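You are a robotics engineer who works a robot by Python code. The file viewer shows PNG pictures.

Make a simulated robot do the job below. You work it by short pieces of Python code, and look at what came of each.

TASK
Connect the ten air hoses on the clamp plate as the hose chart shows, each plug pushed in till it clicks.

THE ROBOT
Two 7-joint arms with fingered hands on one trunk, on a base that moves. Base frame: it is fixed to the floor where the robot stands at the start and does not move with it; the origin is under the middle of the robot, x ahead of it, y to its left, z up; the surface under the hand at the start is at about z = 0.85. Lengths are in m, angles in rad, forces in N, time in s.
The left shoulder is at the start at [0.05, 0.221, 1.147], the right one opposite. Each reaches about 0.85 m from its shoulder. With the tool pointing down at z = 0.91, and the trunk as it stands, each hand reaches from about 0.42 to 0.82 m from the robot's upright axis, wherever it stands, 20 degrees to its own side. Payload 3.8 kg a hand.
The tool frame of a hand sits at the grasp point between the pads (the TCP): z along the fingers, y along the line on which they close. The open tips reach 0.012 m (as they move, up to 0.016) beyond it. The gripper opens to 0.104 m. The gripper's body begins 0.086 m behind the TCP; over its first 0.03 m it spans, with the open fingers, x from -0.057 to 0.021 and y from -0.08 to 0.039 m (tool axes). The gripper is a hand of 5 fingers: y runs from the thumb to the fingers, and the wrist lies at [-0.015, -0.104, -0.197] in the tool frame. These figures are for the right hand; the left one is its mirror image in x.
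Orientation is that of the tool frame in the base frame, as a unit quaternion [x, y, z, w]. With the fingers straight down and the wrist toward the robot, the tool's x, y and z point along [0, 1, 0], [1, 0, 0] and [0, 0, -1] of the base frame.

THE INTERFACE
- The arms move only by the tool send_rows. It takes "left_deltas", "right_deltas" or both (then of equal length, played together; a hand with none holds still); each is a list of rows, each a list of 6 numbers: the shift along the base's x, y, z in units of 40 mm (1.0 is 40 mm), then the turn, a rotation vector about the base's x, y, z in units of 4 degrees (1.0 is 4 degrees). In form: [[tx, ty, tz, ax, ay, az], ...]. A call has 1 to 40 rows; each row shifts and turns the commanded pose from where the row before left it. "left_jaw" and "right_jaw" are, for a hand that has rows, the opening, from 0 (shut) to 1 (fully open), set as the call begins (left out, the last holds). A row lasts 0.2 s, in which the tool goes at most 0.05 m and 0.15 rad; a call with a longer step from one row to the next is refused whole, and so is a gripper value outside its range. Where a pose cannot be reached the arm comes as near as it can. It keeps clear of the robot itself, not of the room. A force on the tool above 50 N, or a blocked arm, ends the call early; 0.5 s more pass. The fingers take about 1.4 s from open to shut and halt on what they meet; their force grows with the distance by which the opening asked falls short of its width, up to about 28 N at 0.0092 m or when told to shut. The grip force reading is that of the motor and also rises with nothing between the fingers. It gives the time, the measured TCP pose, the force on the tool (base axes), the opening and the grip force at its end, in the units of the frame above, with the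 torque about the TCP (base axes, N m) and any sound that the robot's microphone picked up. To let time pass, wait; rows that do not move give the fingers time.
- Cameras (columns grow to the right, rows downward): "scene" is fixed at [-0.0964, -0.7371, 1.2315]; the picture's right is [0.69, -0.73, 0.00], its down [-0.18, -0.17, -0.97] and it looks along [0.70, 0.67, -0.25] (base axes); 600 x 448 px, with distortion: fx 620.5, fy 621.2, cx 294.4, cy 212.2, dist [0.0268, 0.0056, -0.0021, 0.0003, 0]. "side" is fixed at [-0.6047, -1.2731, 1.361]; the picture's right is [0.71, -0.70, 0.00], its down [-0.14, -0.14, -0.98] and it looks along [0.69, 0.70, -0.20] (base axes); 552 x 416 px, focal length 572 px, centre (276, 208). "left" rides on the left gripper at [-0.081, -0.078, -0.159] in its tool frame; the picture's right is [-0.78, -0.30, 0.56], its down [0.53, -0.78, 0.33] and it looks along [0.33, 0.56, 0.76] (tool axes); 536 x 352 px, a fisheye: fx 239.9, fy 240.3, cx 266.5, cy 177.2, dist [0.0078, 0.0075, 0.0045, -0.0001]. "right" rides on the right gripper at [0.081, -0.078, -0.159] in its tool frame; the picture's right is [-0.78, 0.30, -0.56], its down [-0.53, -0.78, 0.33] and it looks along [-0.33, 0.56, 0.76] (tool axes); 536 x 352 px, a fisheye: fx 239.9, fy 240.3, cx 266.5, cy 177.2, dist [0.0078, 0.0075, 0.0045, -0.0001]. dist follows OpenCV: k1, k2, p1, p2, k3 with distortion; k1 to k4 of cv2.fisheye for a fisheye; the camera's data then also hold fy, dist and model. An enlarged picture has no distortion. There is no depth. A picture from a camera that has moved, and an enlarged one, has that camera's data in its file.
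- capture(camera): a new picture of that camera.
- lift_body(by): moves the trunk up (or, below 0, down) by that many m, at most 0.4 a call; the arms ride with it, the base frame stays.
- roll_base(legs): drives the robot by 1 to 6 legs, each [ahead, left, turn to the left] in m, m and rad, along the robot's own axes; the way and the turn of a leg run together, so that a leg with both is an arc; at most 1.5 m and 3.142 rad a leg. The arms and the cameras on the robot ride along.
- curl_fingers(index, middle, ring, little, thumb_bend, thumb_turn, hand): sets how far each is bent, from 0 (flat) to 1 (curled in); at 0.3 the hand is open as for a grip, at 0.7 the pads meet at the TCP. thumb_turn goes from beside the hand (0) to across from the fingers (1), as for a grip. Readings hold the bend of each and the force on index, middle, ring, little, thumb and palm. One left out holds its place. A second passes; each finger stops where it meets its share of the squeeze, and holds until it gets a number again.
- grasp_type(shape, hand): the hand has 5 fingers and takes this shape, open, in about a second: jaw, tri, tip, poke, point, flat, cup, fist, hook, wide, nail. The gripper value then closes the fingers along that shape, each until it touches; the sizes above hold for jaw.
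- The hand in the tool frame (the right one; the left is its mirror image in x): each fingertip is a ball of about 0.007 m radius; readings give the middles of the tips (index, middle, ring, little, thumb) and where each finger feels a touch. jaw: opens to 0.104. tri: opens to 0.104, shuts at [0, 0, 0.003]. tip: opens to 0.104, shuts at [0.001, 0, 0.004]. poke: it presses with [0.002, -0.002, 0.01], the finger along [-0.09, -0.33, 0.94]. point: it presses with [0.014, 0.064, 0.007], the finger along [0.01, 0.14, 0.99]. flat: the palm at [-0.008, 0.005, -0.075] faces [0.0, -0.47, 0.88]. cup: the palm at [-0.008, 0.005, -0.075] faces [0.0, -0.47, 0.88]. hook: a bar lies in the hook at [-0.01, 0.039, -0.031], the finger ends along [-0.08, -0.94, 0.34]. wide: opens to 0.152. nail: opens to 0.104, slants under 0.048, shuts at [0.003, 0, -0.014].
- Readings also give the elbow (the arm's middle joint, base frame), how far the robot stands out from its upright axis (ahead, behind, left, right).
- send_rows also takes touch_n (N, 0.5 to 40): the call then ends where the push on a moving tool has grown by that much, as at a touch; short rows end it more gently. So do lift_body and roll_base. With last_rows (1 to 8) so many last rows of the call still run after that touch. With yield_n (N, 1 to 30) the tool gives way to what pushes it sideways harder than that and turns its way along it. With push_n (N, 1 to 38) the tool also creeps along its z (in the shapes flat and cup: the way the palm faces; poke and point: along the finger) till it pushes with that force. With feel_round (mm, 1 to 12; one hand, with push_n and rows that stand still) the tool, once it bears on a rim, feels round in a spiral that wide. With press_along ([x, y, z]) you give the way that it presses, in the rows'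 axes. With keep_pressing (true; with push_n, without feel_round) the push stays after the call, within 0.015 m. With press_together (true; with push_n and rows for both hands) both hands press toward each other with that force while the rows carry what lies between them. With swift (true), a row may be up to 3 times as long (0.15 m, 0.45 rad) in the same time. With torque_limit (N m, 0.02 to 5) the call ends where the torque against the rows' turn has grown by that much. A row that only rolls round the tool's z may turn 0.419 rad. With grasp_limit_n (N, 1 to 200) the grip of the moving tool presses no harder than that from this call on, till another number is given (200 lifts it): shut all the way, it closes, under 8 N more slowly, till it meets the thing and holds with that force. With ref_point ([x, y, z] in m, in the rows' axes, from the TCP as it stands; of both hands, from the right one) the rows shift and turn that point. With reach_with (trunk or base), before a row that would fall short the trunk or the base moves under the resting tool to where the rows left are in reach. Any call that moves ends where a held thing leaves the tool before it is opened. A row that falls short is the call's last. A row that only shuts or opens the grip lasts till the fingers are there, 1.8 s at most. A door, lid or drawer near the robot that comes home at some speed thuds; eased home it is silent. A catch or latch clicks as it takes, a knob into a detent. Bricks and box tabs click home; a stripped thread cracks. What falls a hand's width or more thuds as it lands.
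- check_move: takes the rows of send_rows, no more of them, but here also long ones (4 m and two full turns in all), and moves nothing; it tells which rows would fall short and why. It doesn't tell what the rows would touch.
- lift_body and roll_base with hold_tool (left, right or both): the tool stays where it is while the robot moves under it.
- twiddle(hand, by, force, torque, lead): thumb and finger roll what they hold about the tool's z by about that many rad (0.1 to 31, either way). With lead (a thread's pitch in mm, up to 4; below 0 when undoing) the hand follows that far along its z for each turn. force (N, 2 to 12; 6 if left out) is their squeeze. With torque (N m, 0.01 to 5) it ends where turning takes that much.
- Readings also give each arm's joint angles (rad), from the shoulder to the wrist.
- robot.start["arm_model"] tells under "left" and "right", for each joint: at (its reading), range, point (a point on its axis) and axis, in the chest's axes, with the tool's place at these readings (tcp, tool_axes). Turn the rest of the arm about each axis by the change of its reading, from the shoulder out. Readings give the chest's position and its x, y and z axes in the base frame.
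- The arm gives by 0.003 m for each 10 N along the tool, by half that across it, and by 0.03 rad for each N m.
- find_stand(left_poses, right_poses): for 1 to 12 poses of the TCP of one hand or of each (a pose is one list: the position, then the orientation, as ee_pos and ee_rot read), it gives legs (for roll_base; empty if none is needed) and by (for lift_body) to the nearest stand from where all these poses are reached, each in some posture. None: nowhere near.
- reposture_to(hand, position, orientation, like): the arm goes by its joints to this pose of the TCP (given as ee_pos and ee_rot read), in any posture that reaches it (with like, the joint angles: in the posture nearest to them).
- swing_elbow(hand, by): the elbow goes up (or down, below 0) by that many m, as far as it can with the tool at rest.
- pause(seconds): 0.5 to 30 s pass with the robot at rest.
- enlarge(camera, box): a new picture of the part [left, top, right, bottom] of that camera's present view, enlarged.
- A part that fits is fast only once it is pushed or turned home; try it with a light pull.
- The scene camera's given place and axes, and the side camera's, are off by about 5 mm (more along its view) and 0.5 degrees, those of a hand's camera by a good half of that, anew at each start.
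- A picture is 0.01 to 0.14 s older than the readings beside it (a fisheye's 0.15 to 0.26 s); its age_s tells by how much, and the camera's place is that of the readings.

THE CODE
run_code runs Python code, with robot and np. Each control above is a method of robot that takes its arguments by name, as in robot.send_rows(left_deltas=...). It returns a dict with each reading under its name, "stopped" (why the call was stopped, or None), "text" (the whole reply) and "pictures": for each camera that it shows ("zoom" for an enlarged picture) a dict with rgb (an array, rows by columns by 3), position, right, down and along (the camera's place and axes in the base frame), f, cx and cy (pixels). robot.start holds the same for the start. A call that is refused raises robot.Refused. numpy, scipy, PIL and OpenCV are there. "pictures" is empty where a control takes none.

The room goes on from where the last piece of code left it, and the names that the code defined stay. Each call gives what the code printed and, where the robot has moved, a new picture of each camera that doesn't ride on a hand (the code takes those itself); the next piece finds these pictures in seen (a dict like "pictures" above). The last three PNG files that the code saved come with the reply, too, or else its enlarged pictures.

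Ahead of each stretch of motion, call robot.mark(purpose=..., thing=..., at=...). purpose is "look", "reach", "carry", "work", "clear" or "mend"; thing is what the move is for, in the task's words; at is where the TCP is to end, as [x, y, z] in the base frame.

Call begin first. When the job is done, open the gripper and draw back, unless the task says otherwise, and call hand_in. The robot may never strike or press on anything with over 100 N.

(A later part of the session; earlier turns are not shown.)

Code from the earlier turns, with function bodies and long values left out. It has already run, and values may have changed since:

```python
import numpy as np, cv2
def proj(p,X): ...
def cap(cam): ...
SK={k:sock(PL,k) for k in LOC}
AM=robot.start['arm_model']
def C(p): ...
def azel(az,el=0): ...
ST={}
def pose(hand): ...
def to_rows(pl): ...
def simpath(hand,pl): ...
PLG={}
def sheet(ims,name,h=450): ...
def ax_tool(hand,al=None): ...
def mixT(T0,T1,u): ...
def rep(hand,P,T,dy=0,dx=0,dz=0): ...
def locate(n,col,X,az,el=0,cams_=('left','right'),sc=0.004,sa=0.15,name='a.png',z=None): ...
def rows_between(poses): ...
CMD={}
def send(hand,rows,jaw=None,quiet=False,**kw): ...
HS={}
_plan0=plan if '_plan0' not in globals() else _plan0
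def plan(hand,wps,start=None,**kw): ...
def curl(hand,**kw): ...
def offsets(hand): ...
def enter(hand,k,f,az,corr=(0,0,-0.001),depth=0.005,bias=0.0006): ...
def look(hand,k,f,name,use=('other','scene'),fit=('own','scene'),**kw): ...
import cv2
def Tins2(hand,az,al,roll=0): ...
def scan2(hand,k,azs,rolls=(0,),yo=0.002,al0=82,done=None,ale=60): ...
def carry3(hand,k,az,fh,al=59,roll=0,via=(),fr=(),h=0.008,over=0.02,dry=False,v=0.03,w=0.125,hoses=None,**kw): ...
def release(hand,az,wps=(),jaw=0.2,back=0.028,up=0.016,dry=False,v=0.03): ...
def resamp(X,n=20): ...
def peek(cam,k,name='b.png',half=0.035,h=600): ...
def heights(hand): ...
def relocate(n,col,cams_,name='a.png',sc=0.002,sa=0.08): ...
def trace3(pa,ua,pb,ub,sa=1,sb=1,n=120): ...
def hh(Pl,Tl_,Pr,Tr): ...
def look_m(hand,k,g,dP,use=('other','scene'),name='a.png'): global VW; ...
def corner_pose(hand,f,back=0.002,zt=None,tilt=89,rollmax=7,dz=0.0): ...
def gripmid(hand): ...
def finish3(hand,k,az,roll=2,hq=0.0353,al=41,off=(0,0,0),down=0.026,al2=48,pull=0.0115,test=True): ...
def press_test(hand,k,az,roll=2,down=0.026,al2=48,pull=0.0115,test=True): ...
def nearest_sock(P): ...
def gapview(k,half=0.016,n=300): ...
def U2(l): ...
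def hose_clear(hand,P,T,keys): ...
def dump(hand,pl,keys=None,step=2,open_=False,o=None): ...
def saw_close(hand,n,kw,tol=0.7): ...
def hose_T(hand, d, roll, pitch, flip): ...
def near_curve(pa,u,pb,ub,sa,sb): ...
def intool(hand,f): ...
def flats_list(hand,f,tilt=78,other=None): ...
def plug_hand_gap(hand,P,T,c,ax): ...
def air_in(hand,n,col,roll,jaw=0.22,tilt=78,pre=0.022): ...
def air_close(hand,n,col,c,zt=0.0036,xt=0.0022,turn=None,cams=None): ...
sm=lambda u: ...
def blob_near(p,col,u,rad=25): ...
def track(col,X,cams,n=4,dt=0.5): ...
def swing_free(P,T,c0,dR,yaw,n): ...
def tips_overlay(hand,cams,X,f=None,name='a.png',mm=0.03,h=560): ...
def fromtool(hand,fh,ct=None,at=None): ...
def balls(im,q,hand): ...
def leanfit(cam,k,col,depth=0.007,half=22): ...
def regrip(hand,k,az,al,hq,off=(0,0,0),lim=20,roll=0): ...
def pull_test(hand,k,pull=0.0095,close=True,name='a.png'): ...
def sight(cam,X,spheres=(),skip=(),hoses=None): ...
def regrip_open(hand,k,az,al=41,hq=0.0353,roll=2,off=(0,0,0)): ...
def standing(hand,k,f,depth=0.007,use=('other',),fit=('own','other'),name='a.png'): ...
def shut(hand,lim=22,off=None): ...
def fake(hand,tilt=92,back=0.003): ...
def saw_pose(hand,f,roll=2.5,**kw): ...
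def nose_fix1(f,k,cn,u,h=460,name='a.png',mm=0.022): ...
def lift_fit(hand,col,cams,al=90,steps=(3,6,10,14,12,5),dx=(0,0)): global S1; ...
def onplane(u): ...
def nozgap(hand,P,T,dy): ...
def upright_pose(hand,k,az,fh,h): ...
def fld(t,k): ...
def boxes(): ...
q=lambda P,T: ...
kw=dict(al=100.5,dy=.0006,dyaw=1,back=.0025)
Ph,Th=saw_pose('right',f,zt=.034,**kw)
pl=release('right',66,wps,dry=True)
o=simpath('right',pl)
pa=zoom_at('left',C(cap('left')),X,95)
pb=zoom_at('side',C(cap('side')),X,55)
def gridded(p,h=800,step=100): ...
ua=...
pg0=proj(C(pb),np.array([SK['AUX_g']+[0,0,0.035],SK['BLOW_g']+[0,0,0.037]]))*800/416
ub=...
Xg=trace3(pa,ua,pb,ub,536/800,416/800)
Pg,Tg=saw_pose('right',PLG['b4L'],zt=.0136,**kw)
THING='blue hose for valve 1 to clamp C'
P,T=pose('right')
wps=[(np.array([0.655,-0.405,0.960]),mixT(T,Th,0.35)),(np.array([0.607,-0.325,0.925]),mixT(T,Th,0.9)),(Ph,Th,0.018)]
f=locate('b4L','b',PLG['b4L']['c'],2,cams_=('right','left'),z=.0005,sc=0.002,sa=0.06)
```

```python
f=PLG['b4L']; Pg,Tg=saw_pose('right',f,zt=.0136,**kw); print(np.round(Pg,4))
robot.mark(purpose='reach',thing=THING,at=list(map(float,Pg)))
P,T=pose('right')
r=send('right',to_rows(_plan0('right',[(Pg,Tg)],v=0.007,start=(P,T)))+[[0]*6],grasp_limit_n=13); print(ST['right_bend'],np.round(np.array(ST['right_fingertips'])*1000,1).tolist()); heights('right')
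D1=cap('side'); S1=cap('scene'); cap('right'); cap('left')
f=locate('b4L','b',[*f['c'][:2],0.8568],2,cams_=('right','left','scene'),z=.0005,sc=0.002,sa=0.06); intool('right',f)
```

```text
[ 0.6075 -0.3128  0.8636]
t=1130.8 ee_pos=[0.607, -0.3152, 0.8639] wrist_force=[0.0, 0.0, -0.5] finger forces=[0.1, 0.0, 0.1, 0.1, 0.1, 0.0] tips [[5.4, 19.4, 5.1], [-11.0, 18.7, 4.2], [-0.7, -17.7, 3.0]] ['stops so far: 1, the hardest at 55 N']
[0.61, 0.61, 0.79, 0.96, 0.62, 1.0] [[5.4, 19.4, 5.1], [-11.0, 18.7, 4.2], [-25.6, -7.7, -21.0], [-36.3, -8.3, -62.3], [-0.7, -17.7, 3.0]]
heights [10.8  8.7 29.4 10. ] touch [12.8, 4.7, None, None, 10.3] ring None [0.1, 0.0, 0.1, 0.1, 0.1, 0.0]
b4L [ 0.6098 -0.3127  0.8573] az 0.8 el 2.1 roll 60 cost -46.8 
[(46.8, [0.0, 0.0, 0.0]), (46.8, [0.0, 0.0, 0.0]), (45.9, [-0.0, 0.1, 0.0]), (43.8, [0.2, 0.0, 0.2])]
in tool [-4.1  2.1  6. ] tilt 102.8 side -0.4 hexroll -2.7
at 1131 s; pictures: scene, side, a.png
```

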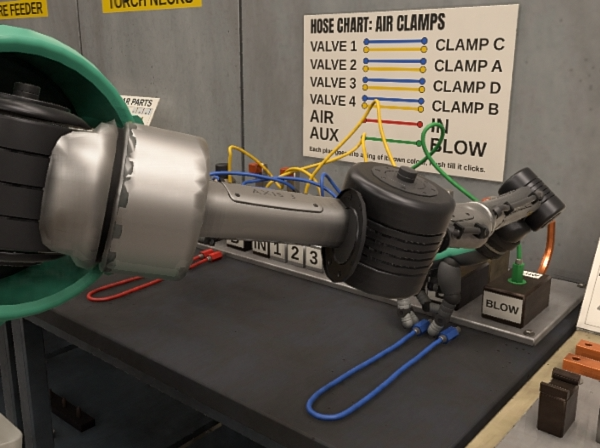

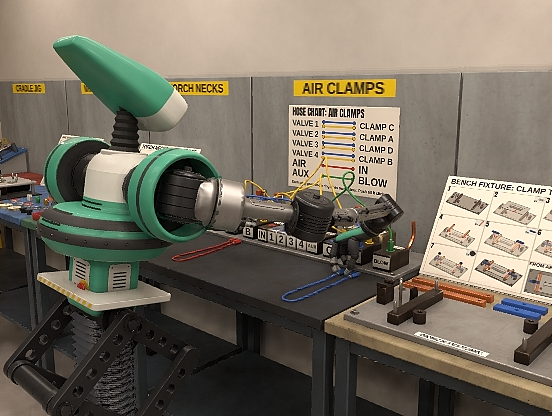

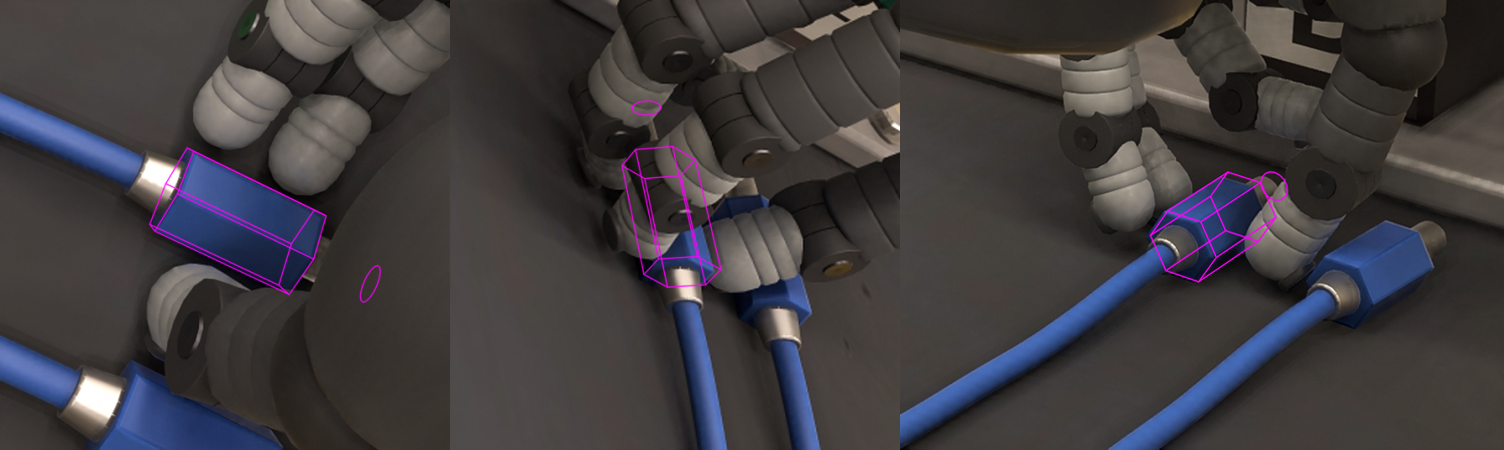

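```python
r=send('right',[[0.0012/0.04,0.0016/0.04,0.003/0.04,0,0,0]])
r=curl('right',ring=.73); heights('right'); print(pose('right')[0])
```

```text
t=1131.5 ee_pos=[0.6091, -0.3124, 0.8676] wrist_force=[0.8, -0.7, 0.0] finger forces=[0.0, 0.0, 0.0, 0.0, 0.0, 0.0] tips [[5.4, 19.4, 5.1], [-11.0, 18.7, 4.2], [-0.7, -17.7, 3.0]] ['stops so far: 1, the hardest at 55 N']
t=1132.9 [0.61, 0.61, 0.74, 0.96, 0.62, 1.0] [[5.4, 19.4, 5.1], [-11.0, 18.7, 4.2], [-25.7, -1.2, -7.2], [-0.7, -17.7, 3.0]] [0.0, 0.0, 0.1, 0.0, 0.0, 0.0]
heights [14.5 12.3 19.8 13.5] touch [16.4, 8.4, None, None, 13.9] ring None [0.0, 0.0, 0.1, 0.0, 0.0, 0.0]
[ 0.609  -0.3123  0.8675]
at 1133 s; pictures: scene, side
```

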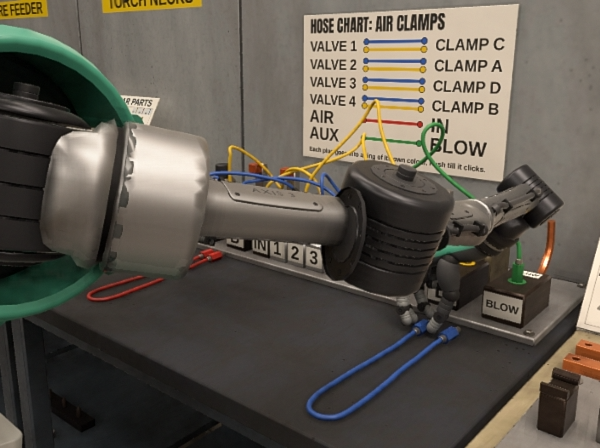

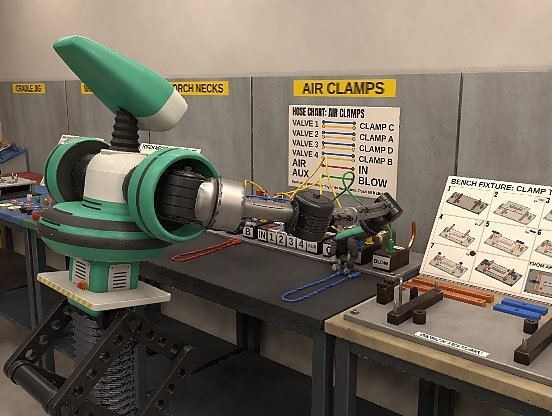

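```python
r=send('right',[[-0.0002/0.04,0,-0.0018/0.04,0,0,0],[0,0,-0.0016/0.04,0,0,0],[0]*6]); heights('right')
D1=cap('side'); S1=cap('scene'); cap('right'); cap('left')
f=locate('b4L','b',[*f['c'][:2],0.8595],1,el=-8,cams_=('right','left','scene'),sc=0.002,sa=0.12); intool('right',f)
```

```text
t=1134.2 ee_pos=[0.6094, -0.3128, 0.8644] wrist_force=[0.4, -1.0, 2.9] finger forces=[0.0, 0.1, 3.2, 0.0, 0.0, 0.1] tips [[5.4, 19.4, 5.1], [-11.0, 18.7, 4.2], [-0.7, -17.7, 3.0]] ['stops so far: 1, the hardest at 55 N']
heights [11.3  9.2 14.3 10.5] touch [None, None, 8.6, None, None] ring [-0.0231, 0.0018, 0.0018] [0.0, 0.1, 3.2, 0.0, 0.0, 0.1]
b4L [ 0.6102 -0.3099  0.8587] az 5.5 el -12.4 roll 62 cost -49.6 
[(49.6, [0.0, 0.0, 0.0]), (49.3, [0.0, -0.0, 0.0]), (48.0, [0.0, -0.0, 0.0]), (-13.8, [0.1, -0.2, -0.1])]
in tool [-1.9  2.6  5.6] tilt 87.8 side 3.5 hexroll -1.8
at 1134 s; pictures: scene, side, a.png
```

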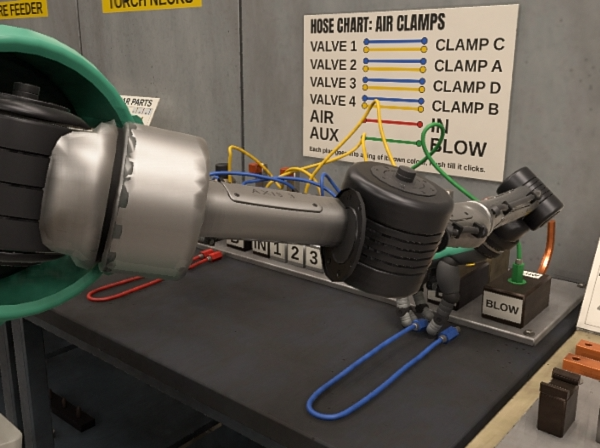

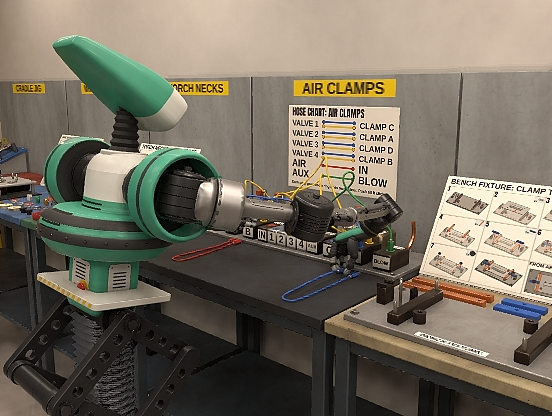

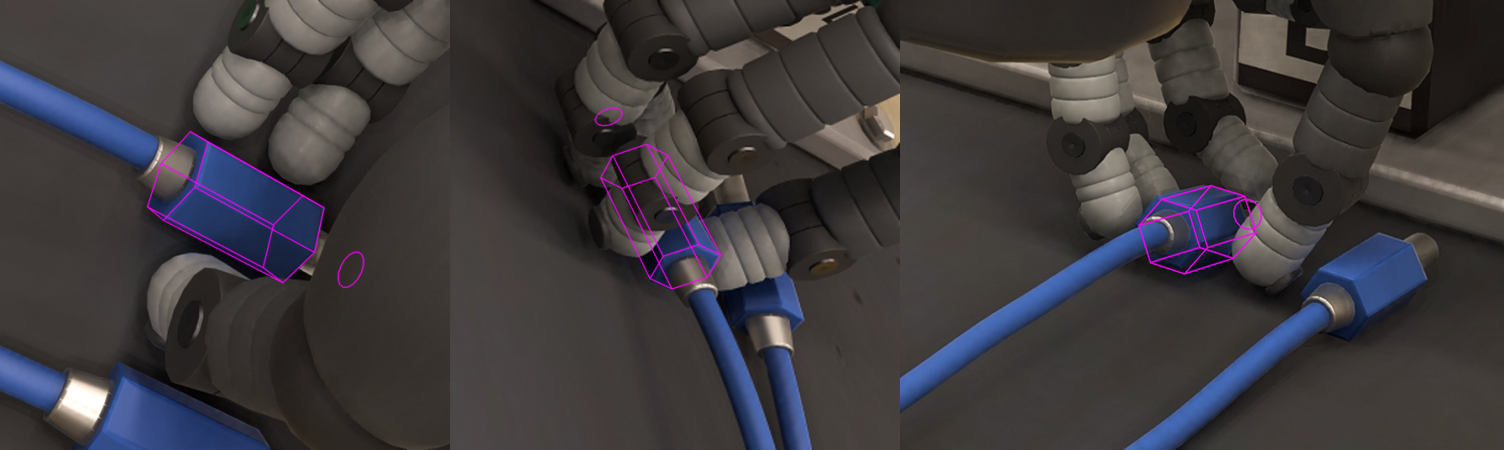

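```python
r=curl('right',index=.72,middle=.72,thumb_bend=.72); heights('right'); print(offsets('right'),r.get('right_touch'))
D1=cap('side'); S1=cap('scene'); cap('right'); cap('left')
f=relocate('b4L','b',('right','left','scene')); intool('right',f)
```

```text
t=1135.3 [0.61, 0.62, 0.73, 0.96, 0.68, 1.0] [[6.5, 15.4, 5.9], [-11.9, 16.3, 3.9], [-27.0, 1.4, -5.5], [0.3, -11.0, 2.8]] [2.9, 4.7, 2.1, 0.0, 6.9, 0.0]
heights [10.5  9.2 14.9 11.2] touch [10.4, 6.7, 9.1, None, 10.3] ring [-0.0263, 0.0016, 0.0006] [2.9, 4.7, 2.1, 0.0, 6.9, 0.0]
[-0.2, 2.4, 1.1] [[0.0055, 0.0113, 0.0057], [-0.0118, 0.0125, 0.0063], [-0.0263, 0.0016, 0.0006], None, [-0.0001, -0.0061, 0.0039]]
b4L [ 0.6085 -0.308   0.859 ] az 4.1 el -10.1 roll 2 cost -45.2 
[(45.2, [0.0, 0.0, 0.0]), (43.4, [-0.0, -0.0, -0.0]), (42.5, [-0.0, -0.0, 0.0]), (36.9, [-0.0, -0.3, -0.0])]
in tool [-0.6  4.4  5.6] tilt 90.3 side 2.2 hexroll -1.2
at 1135 s; pictures: scene, side, a.png
```

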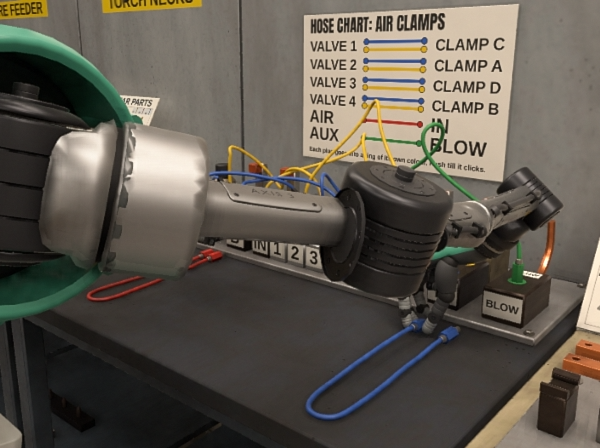

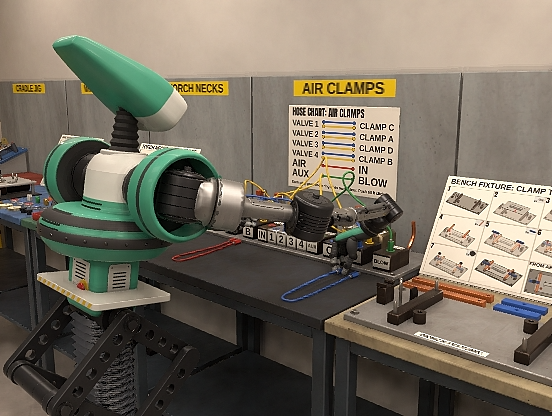

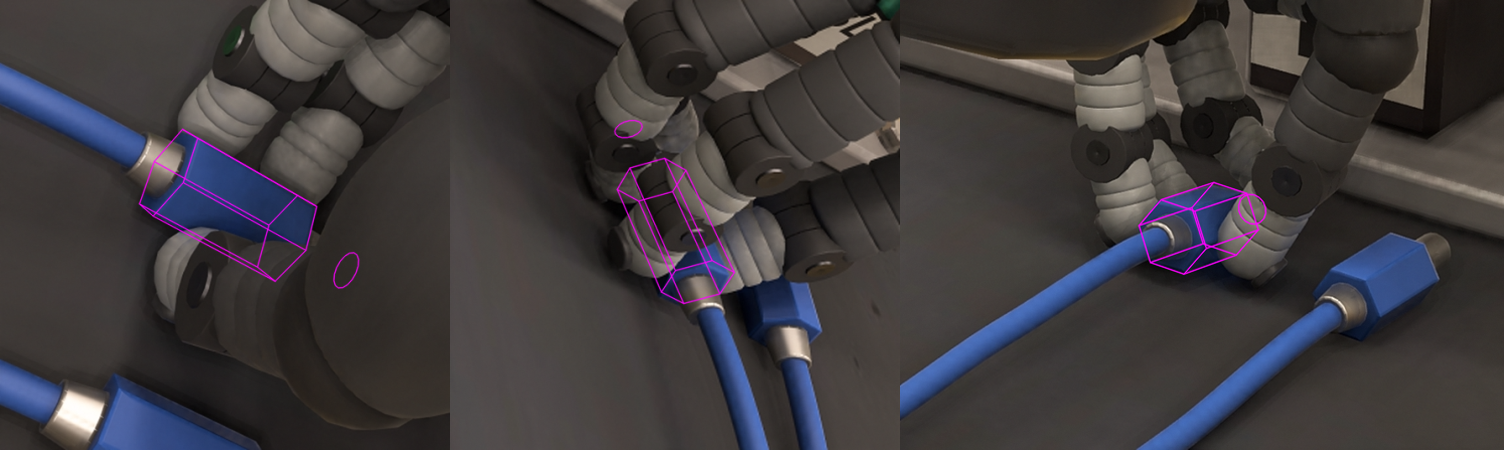

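```python
fh=lift_fit('right','b',('right','left'),dx=(-0.004,0.008))
```

```text
t=1137.0 ee_pos=[0.6051, -0.3046, 0.9133] wrist_force=[-0.8, 0.7, 0.0] finger forces=[11.2, 9.0, 0.1, 0.0, 20.3, 0.1] tips [[9.3, 15.9, 5.2], [-8.5, 16.0, 3.8], [1.3, -8.7, 3.2]] ['stops so far: 1, the hardest at 55 N']
[[0.0094, 0.0115, 0.0055], [-0.0084, 0.0116, 0.0047], None, None, [0.0008, -0.0042, 0.0022]] [0.3, 0.9, -1.0] None
tmp [ 0.6056 -0.3017  0.9078] az 6.2 el -9.8 roll -15 cost -33.3 
[(33.3, [0.0, 0.0, 0.0]), (32.7, [-0.0, 0.0, -0.0]), (31.4, [-0.1, 0.1, 0.0]), (3.2, [-0.3, 0.3, -0.1])]
held: centre [-1.5  2.7  5.4] tilt 90.5 side 4.4 alts [(33.3, [0.0, 0.0, 0.0]), (32.7, [-0.0, 0.0, -0.0]), (31.4, [-0.1, 0.1, 0.0]), (3.2, [-0.3, 0.3, -0.1])]
roll -18.8
at 1137 s; pictures: scene, side, a.png
```

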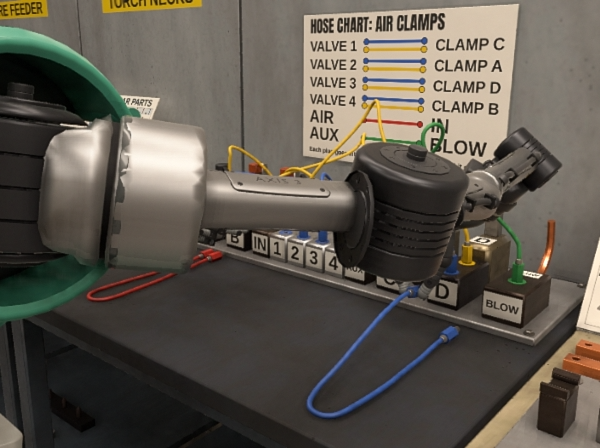

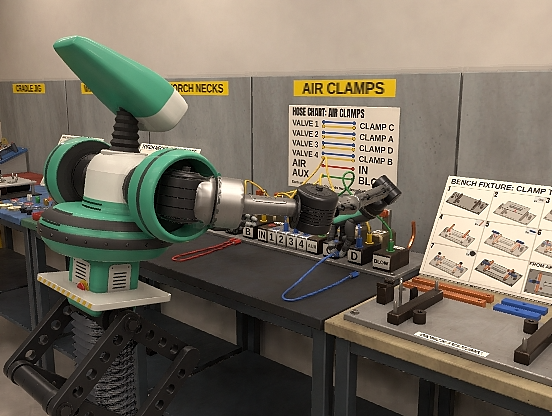

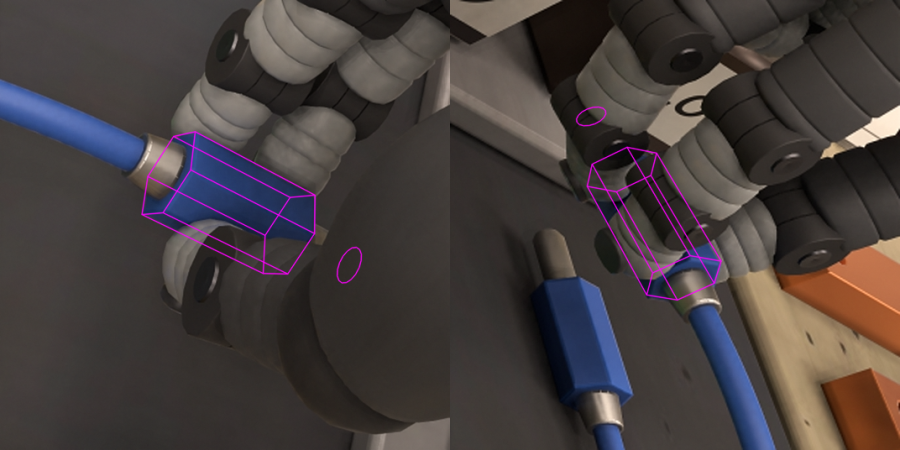

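```python
AZ=30; K='C_b'
fh['at']=np.array([fh['at'][0],0.02,fh['at'][2]]); fh['at']/=np.linalg.norm(fh['at'])
via=[(0.622,-0.275,0.942),(0.655,-0.24,0.962)]; fr=[Tins2('right',28,90),Tins2('right',32,70)]
pl=carry3('right',K,AZ,fh,al=59,roll=2,via=via,fr=fr,dry=True,hoses=['g','3Db','1Cy','4Bb'],over=0.016)
print([round(x[0][5],2) for x in simpath('right',pl)])
```

```text
31 turn [  62.   18. -138.] q [ 0.59 -0.04 -0.32  1.66  2.65  1.08 -1.38] elbow [ 0.22 -0.3   0.89] err 0.0001 lean [-24.5 -17.4]
[ 0.633 -0.3    0.903] [52 32 33 29] [28, 34, 107, 172]
[ 0.634 -0.301  0.904] [54 32 31 25] [31, 31, 110, 172]
[ 0.635 -0.301  0.905] [52 31 29 22] [34, 29, 115, 174]
[ 0.635 -0.302  0.905] [49 31 29 22] [37, 29, 121, 175]
[ 0.635 -0.302  0.906] [48 30 30 25] [41, 31, 127, 178]
[ 0.636 -0.302  0.906] [46 30 32 30] [43, 34, 129, 180]
[ 0.636 -0.302  0.907] [45 29 35 36] [46, 38, 129, 181]
[ 0.635 -0.302  0.907] [44 29 39 42] [49, 43, 130, 181]
[ 0.635 -0.302  0.907] [44 30 43 47] [53, 48, 132, 182]
[ 0.635 -0.301  0.907] [43 31 46 47] [57, 49, 133, 182]
[ 0.634 -0.301  0.907] [43 33 47 47] [63, 49, 133, 183]
[ 0.634 -0.3    0.907] [43 35 48 48] [69, 50, 134, 183]
[ 0.633 -0.299  0.907] [42 38 48 49] [76, 51, 135, 182]
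[ 0.632 -0.298  0.907] [42 41 48 51] [83, 52, 136, 181]
[ 0.632 -0.296  0.908] [43 45 49 53] [88, 53, 137, 181]
[ 0.631 -0.294  0.908] [43 38 49 54] [90, 54, 136, 181]
[ 0.63  -0.292  0.908] [43 32 50 55] [91, 55, 135, 181]
[ 0.63  -0.29   0.908] [44 27 52 56] [93, 57, 135, 181]
[ 0.629 -0.288  0.909] [44 25 53 58] [95, 58, 134, 179]
[ 0.629 -0.285  0.909] [44 24 54 60] [97, 60, 134, 176]
[ 0.628 -0.283  0.91 ] [45 25 56 60] [100, 61, 134, 173]
[ 0.628 -0.28   0.911] [45 27 57 61] [102, 62, 134, 170]
[ 0.629 -0.277  0.912] [45 34 57 61] [103, 62, 132, 167]
[ 0.633 -0.27   0.916] [42 44 54 56] [99, 58, 124, 158]
[ 0.64  -0.261  0.922] [38 52 48 47] [88, 50, 110, 144]
[ 0.649 -0.25   0.928] [38 48 43 41] [76, 45, 92, 128]
[ 0.664 -0.237  0.933] [34 43 39 36] [67, 39, 69, 109]
[ 0.684 -0.221  0.934] [35 33 39 33] [53, 31, 42, 89]
[ 0.698 -0.211  0.93 ] [30 23 29 25] [37, 24, 25, 77]
[ 0.702 -0.207  0.923] [23 15 22 20] [32, 20, 20, 73]
[ 0.702 -0.207  0.92 ] [20 12 20 20] [32, 20, 20, 72]
entry [ 9  7 22 26]
[np.float64(-1.62), np.float64(-1.58), np.float64(-1.53), np.float64(-1.46), np.float64(-1.38), np.float64(-1.3), np.float64(-1.2), np.float64(-1.1), np.float64(-0.99), np.float64(-0.88), np.float64(-0.77), np.float64(-0.65), np.float64(-0.54), np.float64(-0.42), np.float64(-0.32), np.float64(-0.21), np.float64(-0.11), np.float64(-0.01), np.float64(0.08), np.float64(0.16), np.float64(0.24), np.float64(0.3), np.float64(0.35), np.float64(0.48), np.float64(0.66), np.float64(0.84), np.float64(0.97), np.float64(1.06), np.float64(1.09), np.float64(1.09), np.float64(1.08)]
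at 1137 s; pictures: none, as the robot has not moved
```

```python
AZ=32
via=[(0.598,-0.285,0.94),(0.615,-0.255,0.962),(0.655,-0.236,0.97)]; fr=[Tins2('right',135,8),Tins2('right',72,28),Tins2('right',42,52)]
pl=carry3('right',K,AZ,fh,al=59,roll=2,via=via,fr=fr,dry=True,hoses=['g','3Db','1Cy','4Bb'],over=0.016)
print([float(round(x[0][5],2)) for x in simpath('right',pl)]); print(robot.check_move(right_deltas=to_rows(pl))['text'][:100])
print([int(1000*hh(*pose('left'),p_,t_)) for p_,t_ in pl[0][::3]])
```

```text
27 turn [  61.   19. -136.] q [ 1.28  0.62 -1.35  1.67  0.08 -1.22  2.62] elbow [ 0.31 -0.46  1.04] err 0.0 lean [-23.9 -18.3]
[ 0.633 -0.3    0.904] [52 33 34 30] [28, 35, 107, 171]
[ 0.632 -0.301  0.907] [55 36 35 30] [32, 35, 108, 169]
[ 0.631 -0.301  0.911] [54 40 36 30] [36, 37, 111, 168]
[ 0.63  -0.302  0.915] [54 44 39 32] [40, 40, 115, 166]
[ 0.628 -0.302  0.92 ] [54 49 43 36] [42, 43, 119, 165]
[ 0.625 -0.303  0.924] [55 54 47 40] [44, 48, 124, 163]
[ 0.623 -0.303  0.928] [56 59 52 45] [46, 53, 124, 160]
[ 0.621 -0.302  0.931] [57 63 56 49] [47, 57, 123, 158]
[ 0.62  -0.301  0.933] [56 65 59 52] [48, 59, 121, 157]
[ 0.619 -0.3    0.934] [56 67 61 55] [50, 62, 120, 156]
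[ 0.618 -0.298  0.935] [56 68 60 54] [53, 60, 118, 155]
[ 0.617 -0.296  0.937] [56 69 59 53] [54, 59, 115, 156]
[ 0.616 -0.293  0.938] [57 71 58 51] [55, 58, 113, 156]
[ 0.614 -0.29   0.939] [57 73 58 51] [55, 58, 112, 155]
[ 0.613 -0.287  0.941] [58 75 58 51] [55, 59, 111, 154]
[ 0.612 -0.283  0.942] [59 77 59 52] [54, 60, 111, 154]
[ 0.613 -0.279  0.943] [60 78 59 52] [54, 60, 110, 151]
[ 0.616 -0.274  0.943] [58 77 58 50] [53, 58, 107, 147]
[ 0.622 -0.268  0.943] [55 71 55 48] [52, 55, 101, 143]
[ 0.629 -0.263  0.943] [52 66 52 45] [51, 53, 96, 139]
[ 0.636 -0.257  0.943] [49 62 50 43] [51, 50, 91, 132]
[ 0.644 -0.25   0.943] [45 57 47 40] [51, 47, 82, 124]
[ 0.659 -0.239  0.942] [40 50 43 35] [48, 40, 66, 108]
[ 0.682 -0.222  0.938] [38 41 42 34] [48, 31, 41, 88]
[ 0.697 -0.211  0.931] [31 25 30 25] [37, 23, 25, 77]
[ 0.702 -0.207  0.923] [23 15 22 20] [32, 20, 20, 73]
[ 0.702 -0.207  0.92 ] [20 12 21 20] [32, 19, 20, 73]
entry [ 9  6 22 26]
[-1.6, -1.52, -1.42, -1.33, -1.23, -1.15, -1.08, -1.03, -0.98, -0.93, -0.9, -0.87, -0.86, -0.87, -0.9, -0.94, -0.98, -0.99, -0.99, -1.01, -1.05, -1.1, -1.15, -1.2, -1.22, -1.22, -1.22]
every row is in reach
right fingertips at the last pose, as now bent (base frame): [[0.724, -0.205, 
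[232, 226, 224, 229, 230, 219, 211, 207, 139]
at 1137 s; pictures: scene, side
```

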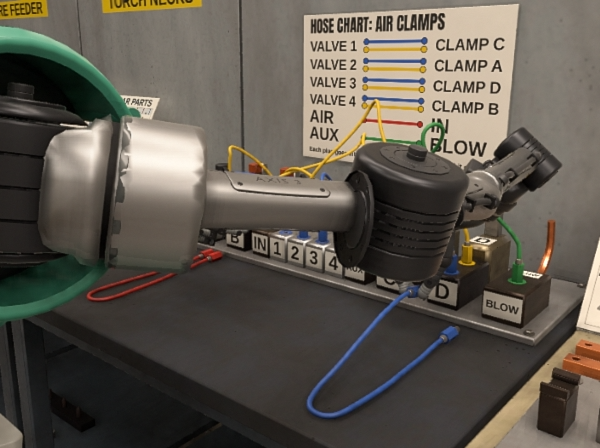

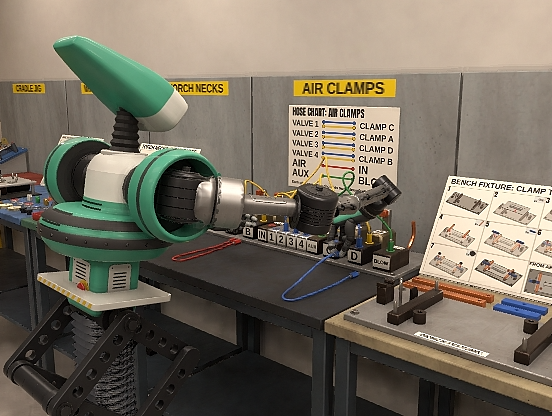

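```python
r=carry3('right',K,AZ,fh,al=59,roll=2,via=via,fr=fr,over=0.016); print(r.get('right_touch'),offsets('right'),r['stopped'])
D1=cap('side'); S1=cap('scene'); cap('right'); cap('left')
f=look('right',K,fh,'a.png',use=('other','scene'),fit=('own','other'))
sheet([cap('left'),cap('right')],'b.png',500)
```

```text
t=1142.8 ee_pos=[0.7087, -0.1979, 0.947] wrist_force=[-0.3, -0.8, 0.6] finger forces=[12.1, 8.1, 0.0, 0.0, 20.1, 0.0] tips [[9.3, 15.9, 5.2], [-8.9, 14.8, 3.7], [2.6, -8.3, 3.0]] ['stops so far: 1, the hardest at 55 N']
[[0.0086, 0.0107, 0.0057], [-0.0089, 0.0101, 0.0038], None, None, [0.0018, -0.0045, 0.0023]] [0.5, 0.1, -0.7] None
held: centre [0.3 1.1 6.4] tilt 90.8 side -1.0 alts [(47.6, [0.0, 0.0, 0.0]), (46.9, [-0.1, 0.0, 0.0])]
own shift [1.4 1.5] 573 other [-1.2  2.5] 300 | tip - socket (mm) [2.6 4.9 9.4] lean (deg) [-24.9 -16.7]
at 1146 s; pictures: scene, side, a.png, b.png
```

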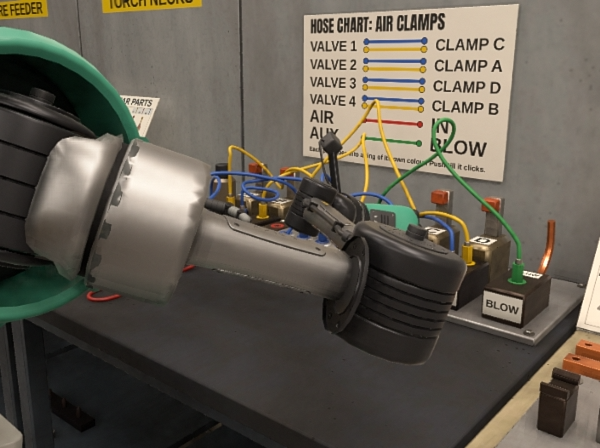

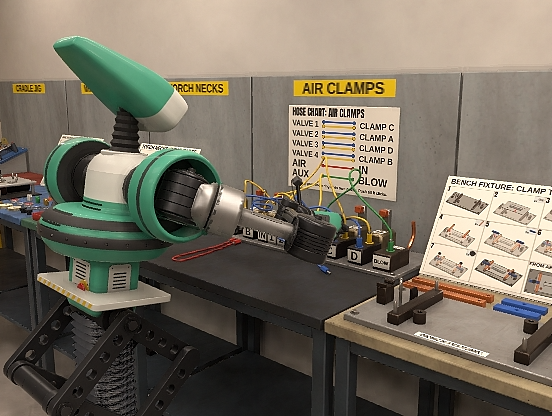

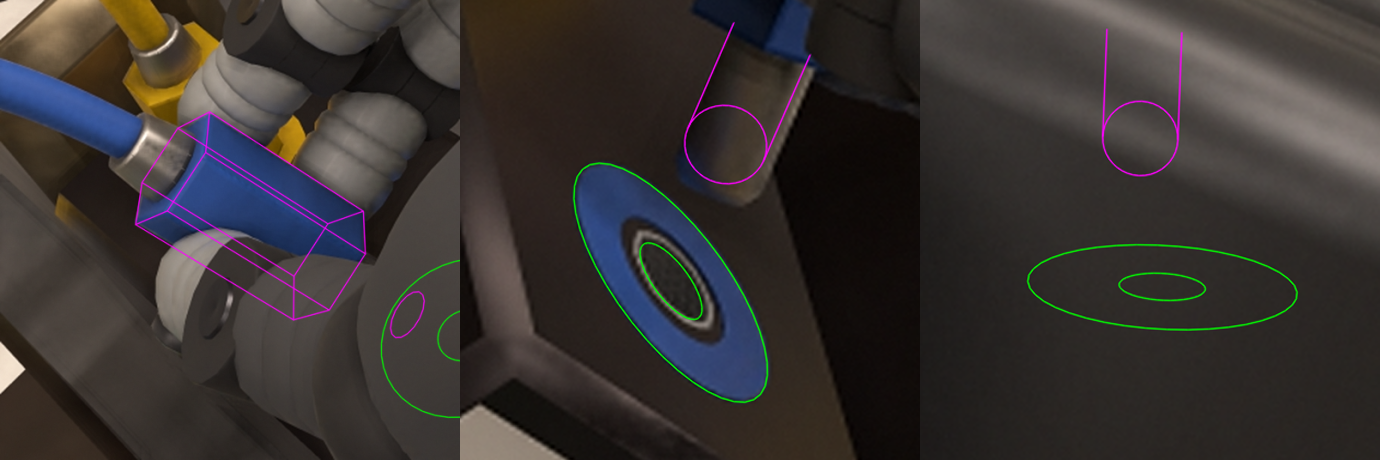

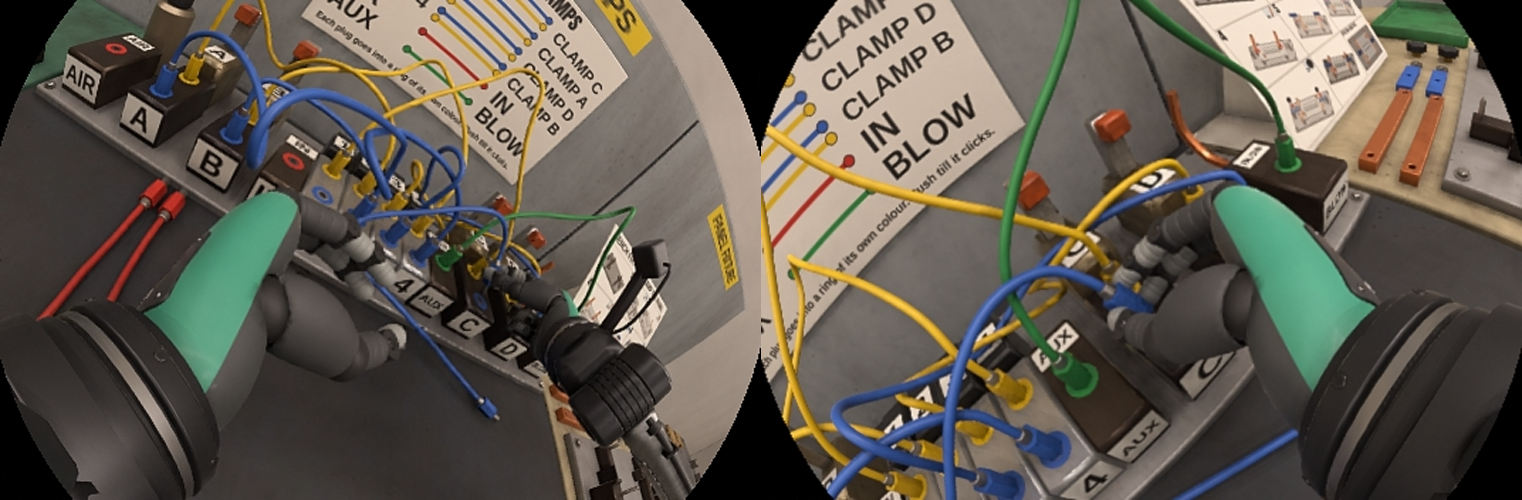

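```python
g=nose_fix1(f,K,'other',(263,163))
print(np.round(g['ax'],3))
```

```text
tip - socket [1.2 4.4 8.4] cond 0.57
[-0.435 -0.292 -0.852]
at 1146 s; pictures: a.png
```

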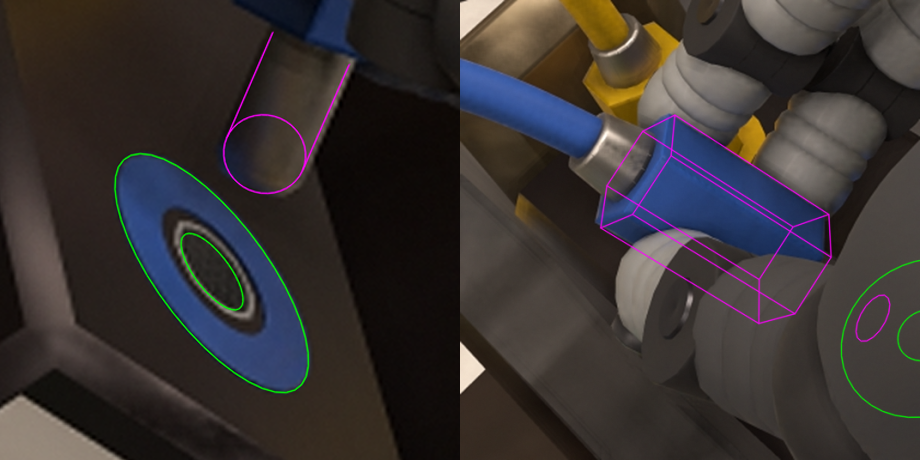

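```python
P0=pose('right')[0]; r=enter('right',K,g,AZ,corr=(0,0,0),depth=0.004); dP=pose('right')[0]-P0; print(np.round(dP*1000,1),r.get('right_touch'))
D1=cap('side'); S1=cap('scene'); cap('left')
f1=look_m('right',K,g,dP,use=('other',))
```

```text
t=1147.2 ee_pos=[0.707, -0.2017, 0.9394] wrist_force=[2.5, 1.1, 6.8] finger forces=[11.7, 8.4, 0.1, 0.1, 19.5, 0.1] tips [[9.4, 14.6, 4.8], [-10.1, 15.7, 4.0], [2.6, -8.3, 3.0]] ['stops so far: 1, the hardest at 55 N']
[-1.7 -3.8 -7.6] [[0.0089, 0.0108, 0.0059], [-0.0092, 0.01, 0.0042], None, None, [0.0034, -0.0057, 0.0028]]
predicted tip - socket [-0.5  0.6  0.8]
at 1147 s; pictures: scene, side, a.png
```

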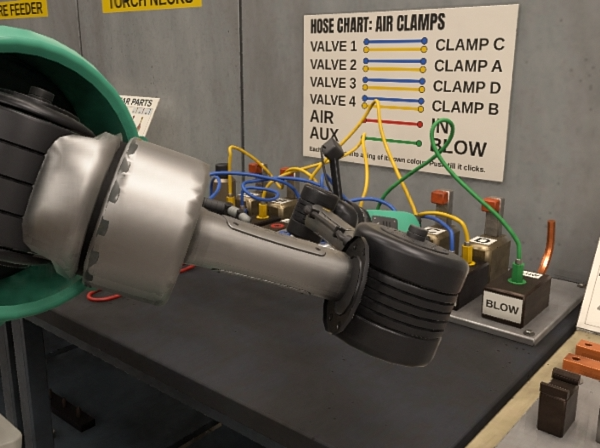

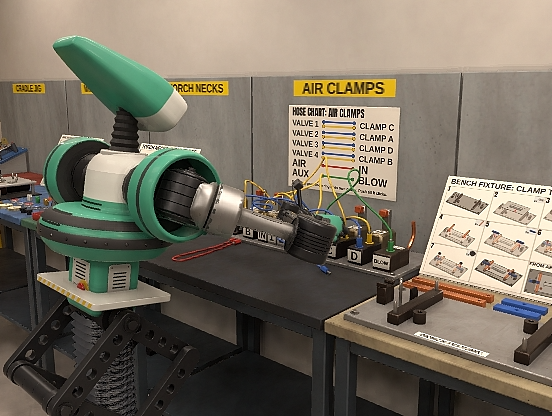

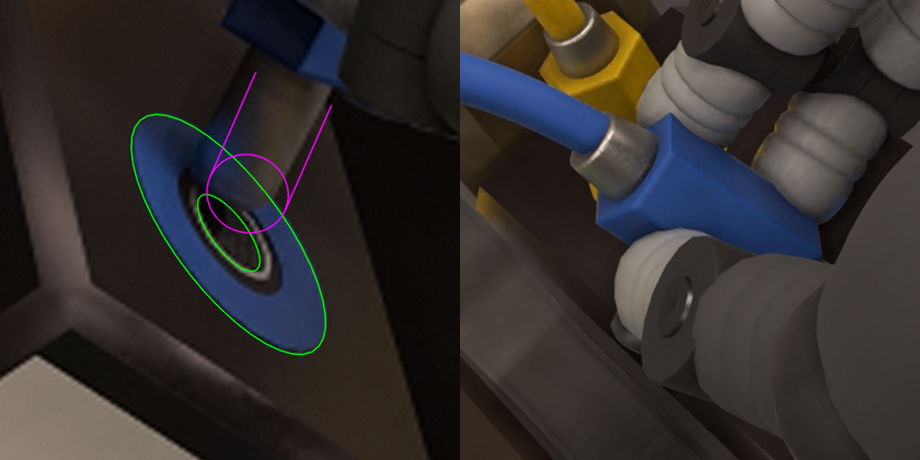

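```python
cap('right')
f2=look('right',K,f,'a.png',use=('other',),fit=('own','other'))
sheet([peek('left',K,name=None,half=0.022)],'b.png',800); print(np.round(C(cap('left'))['position'],3),ST['right_ft_torque'])
```

```text
held: centre [ 0.1 -0.3  3.5] tilt 87.4 side -3.2 alts [(38.8, [0.0, 0.0, 0.0]), (37.9, [-0.3, -0.0, 0.2])]
own shift [-1.3  1. ] 528 other [-1.3  2.2] 276 | tip - socket (mm) [1.5 2.9 2.1] lean (deg) [-23.1 -13.4]
[0.393 0.057 1.084] [-0.01, -0.08, 0.05]
at 1147 s; pictures: a.png, b.png
```

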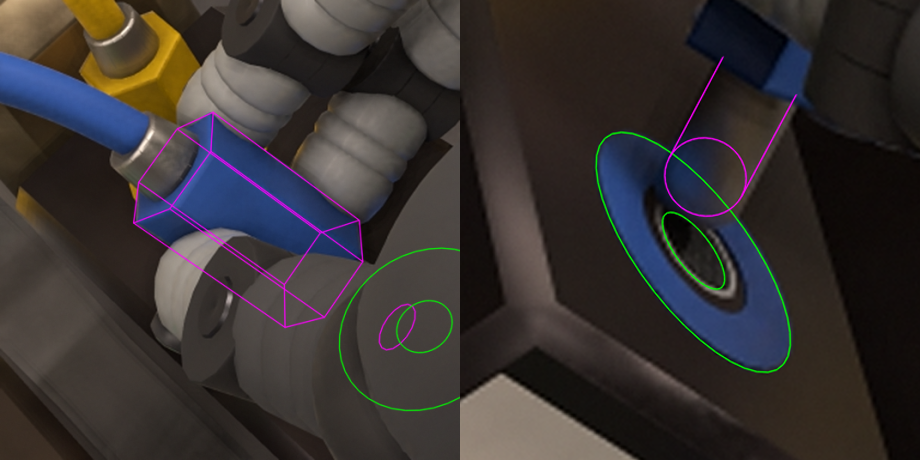

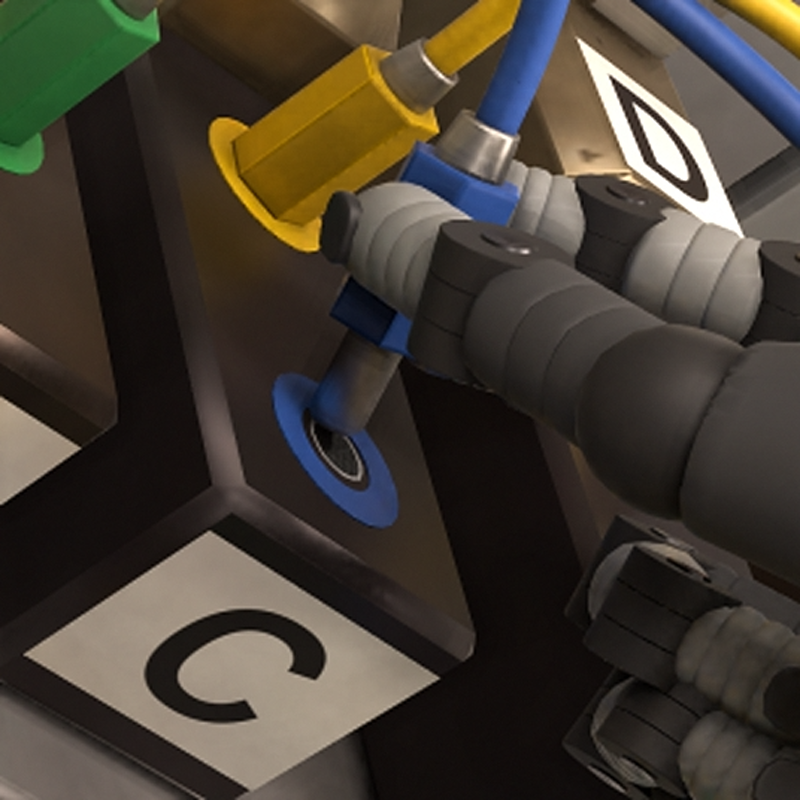

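```python
P,T=pose('right'); a=T@ax_tool('right',87.4); print('kin tip',np.round(1000*(P+T@np.array([0.0001,0.0024,0.004])+0.028*a-SK[K]),1),'cmd-meas',np.round(1000*(CMD['right'][0]-P),1))
robot.mark(purpose='work',thing=THING,at=list(map(float,P)))
d=-0.0026*azel(38)
r=send('right',[[0,0,0.003/0.04,0,0,0],[d[0]/0.04,d[1]/0.04,0.0008/0.04,0,0,0]]); print(r.get('right_touch'))
D1=cap('side'); S1=cap('scene'); cap('right'); cap('left')
f2=look('right',K,f2,'a.png',use=('other',),fit=('own','other'))
P,T=pose('right'); a=T@ax_tool('right',f2['tilt']); print('kin tip',np.round(1000*(P+T@np.array([0.0001,0.0024,0.004])+0.028*a-SK[K]),1))
im=f2['pw']['rgb'].copy(); q=C(f2['pw'])
for k in ('AUX_g','C_y','4_b','4_y','3_b'):
    c_=np.array([SK[k]+0.0125*azel(t_) for t_ in range(0,360,10)]); [cv2.circle(im,(int(round(u)),int(round(v))),0,(255,0,255),-1) for u,v in proj(q,c_)]
sheet([im],'b.png',900)
```

```text
kin tip [2.5 0.3 1.1] cmd-meas [-1.1 -1.7 -4.8]
t=1147.8 ee_pos=[0.7045, -0.2042, 0.9375] wrist_force=[0.0, 0.3, 0.7] finger forces=[11.1, 8.4, 0.0, 0.0, 20.2, 0.0] tips [[9.4, 14.6, 4.8], [-10.0, 13.5, 4.1], [2.0, -8.9, 3.1]] ['stops so far: 1, the hardest at 55 N']
[[0.0091, 0.0093, 0.0051], [-0.01, 0.0102, 0.0049], None, None, [0.0024, -0.0051, 0.0025]]
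held: centre [0.1 0.8 4.4] tilt 89.1 side -3.3 alts [(49.1, [0.0, 0.0, 0.0]), (49.0, [0.1, -0.1, -0.0])]
own shift [0.7 1.4] 506 other [-1.   2.2] 269 | tip - socket (mm) [-2.6 -0.9  0.3] lean (deg) [-24.8 -14.2]
kin tip [-0.9 -2.7 -0.3]
at 1148 s; pictures: scene, side, a.png, b.png
```

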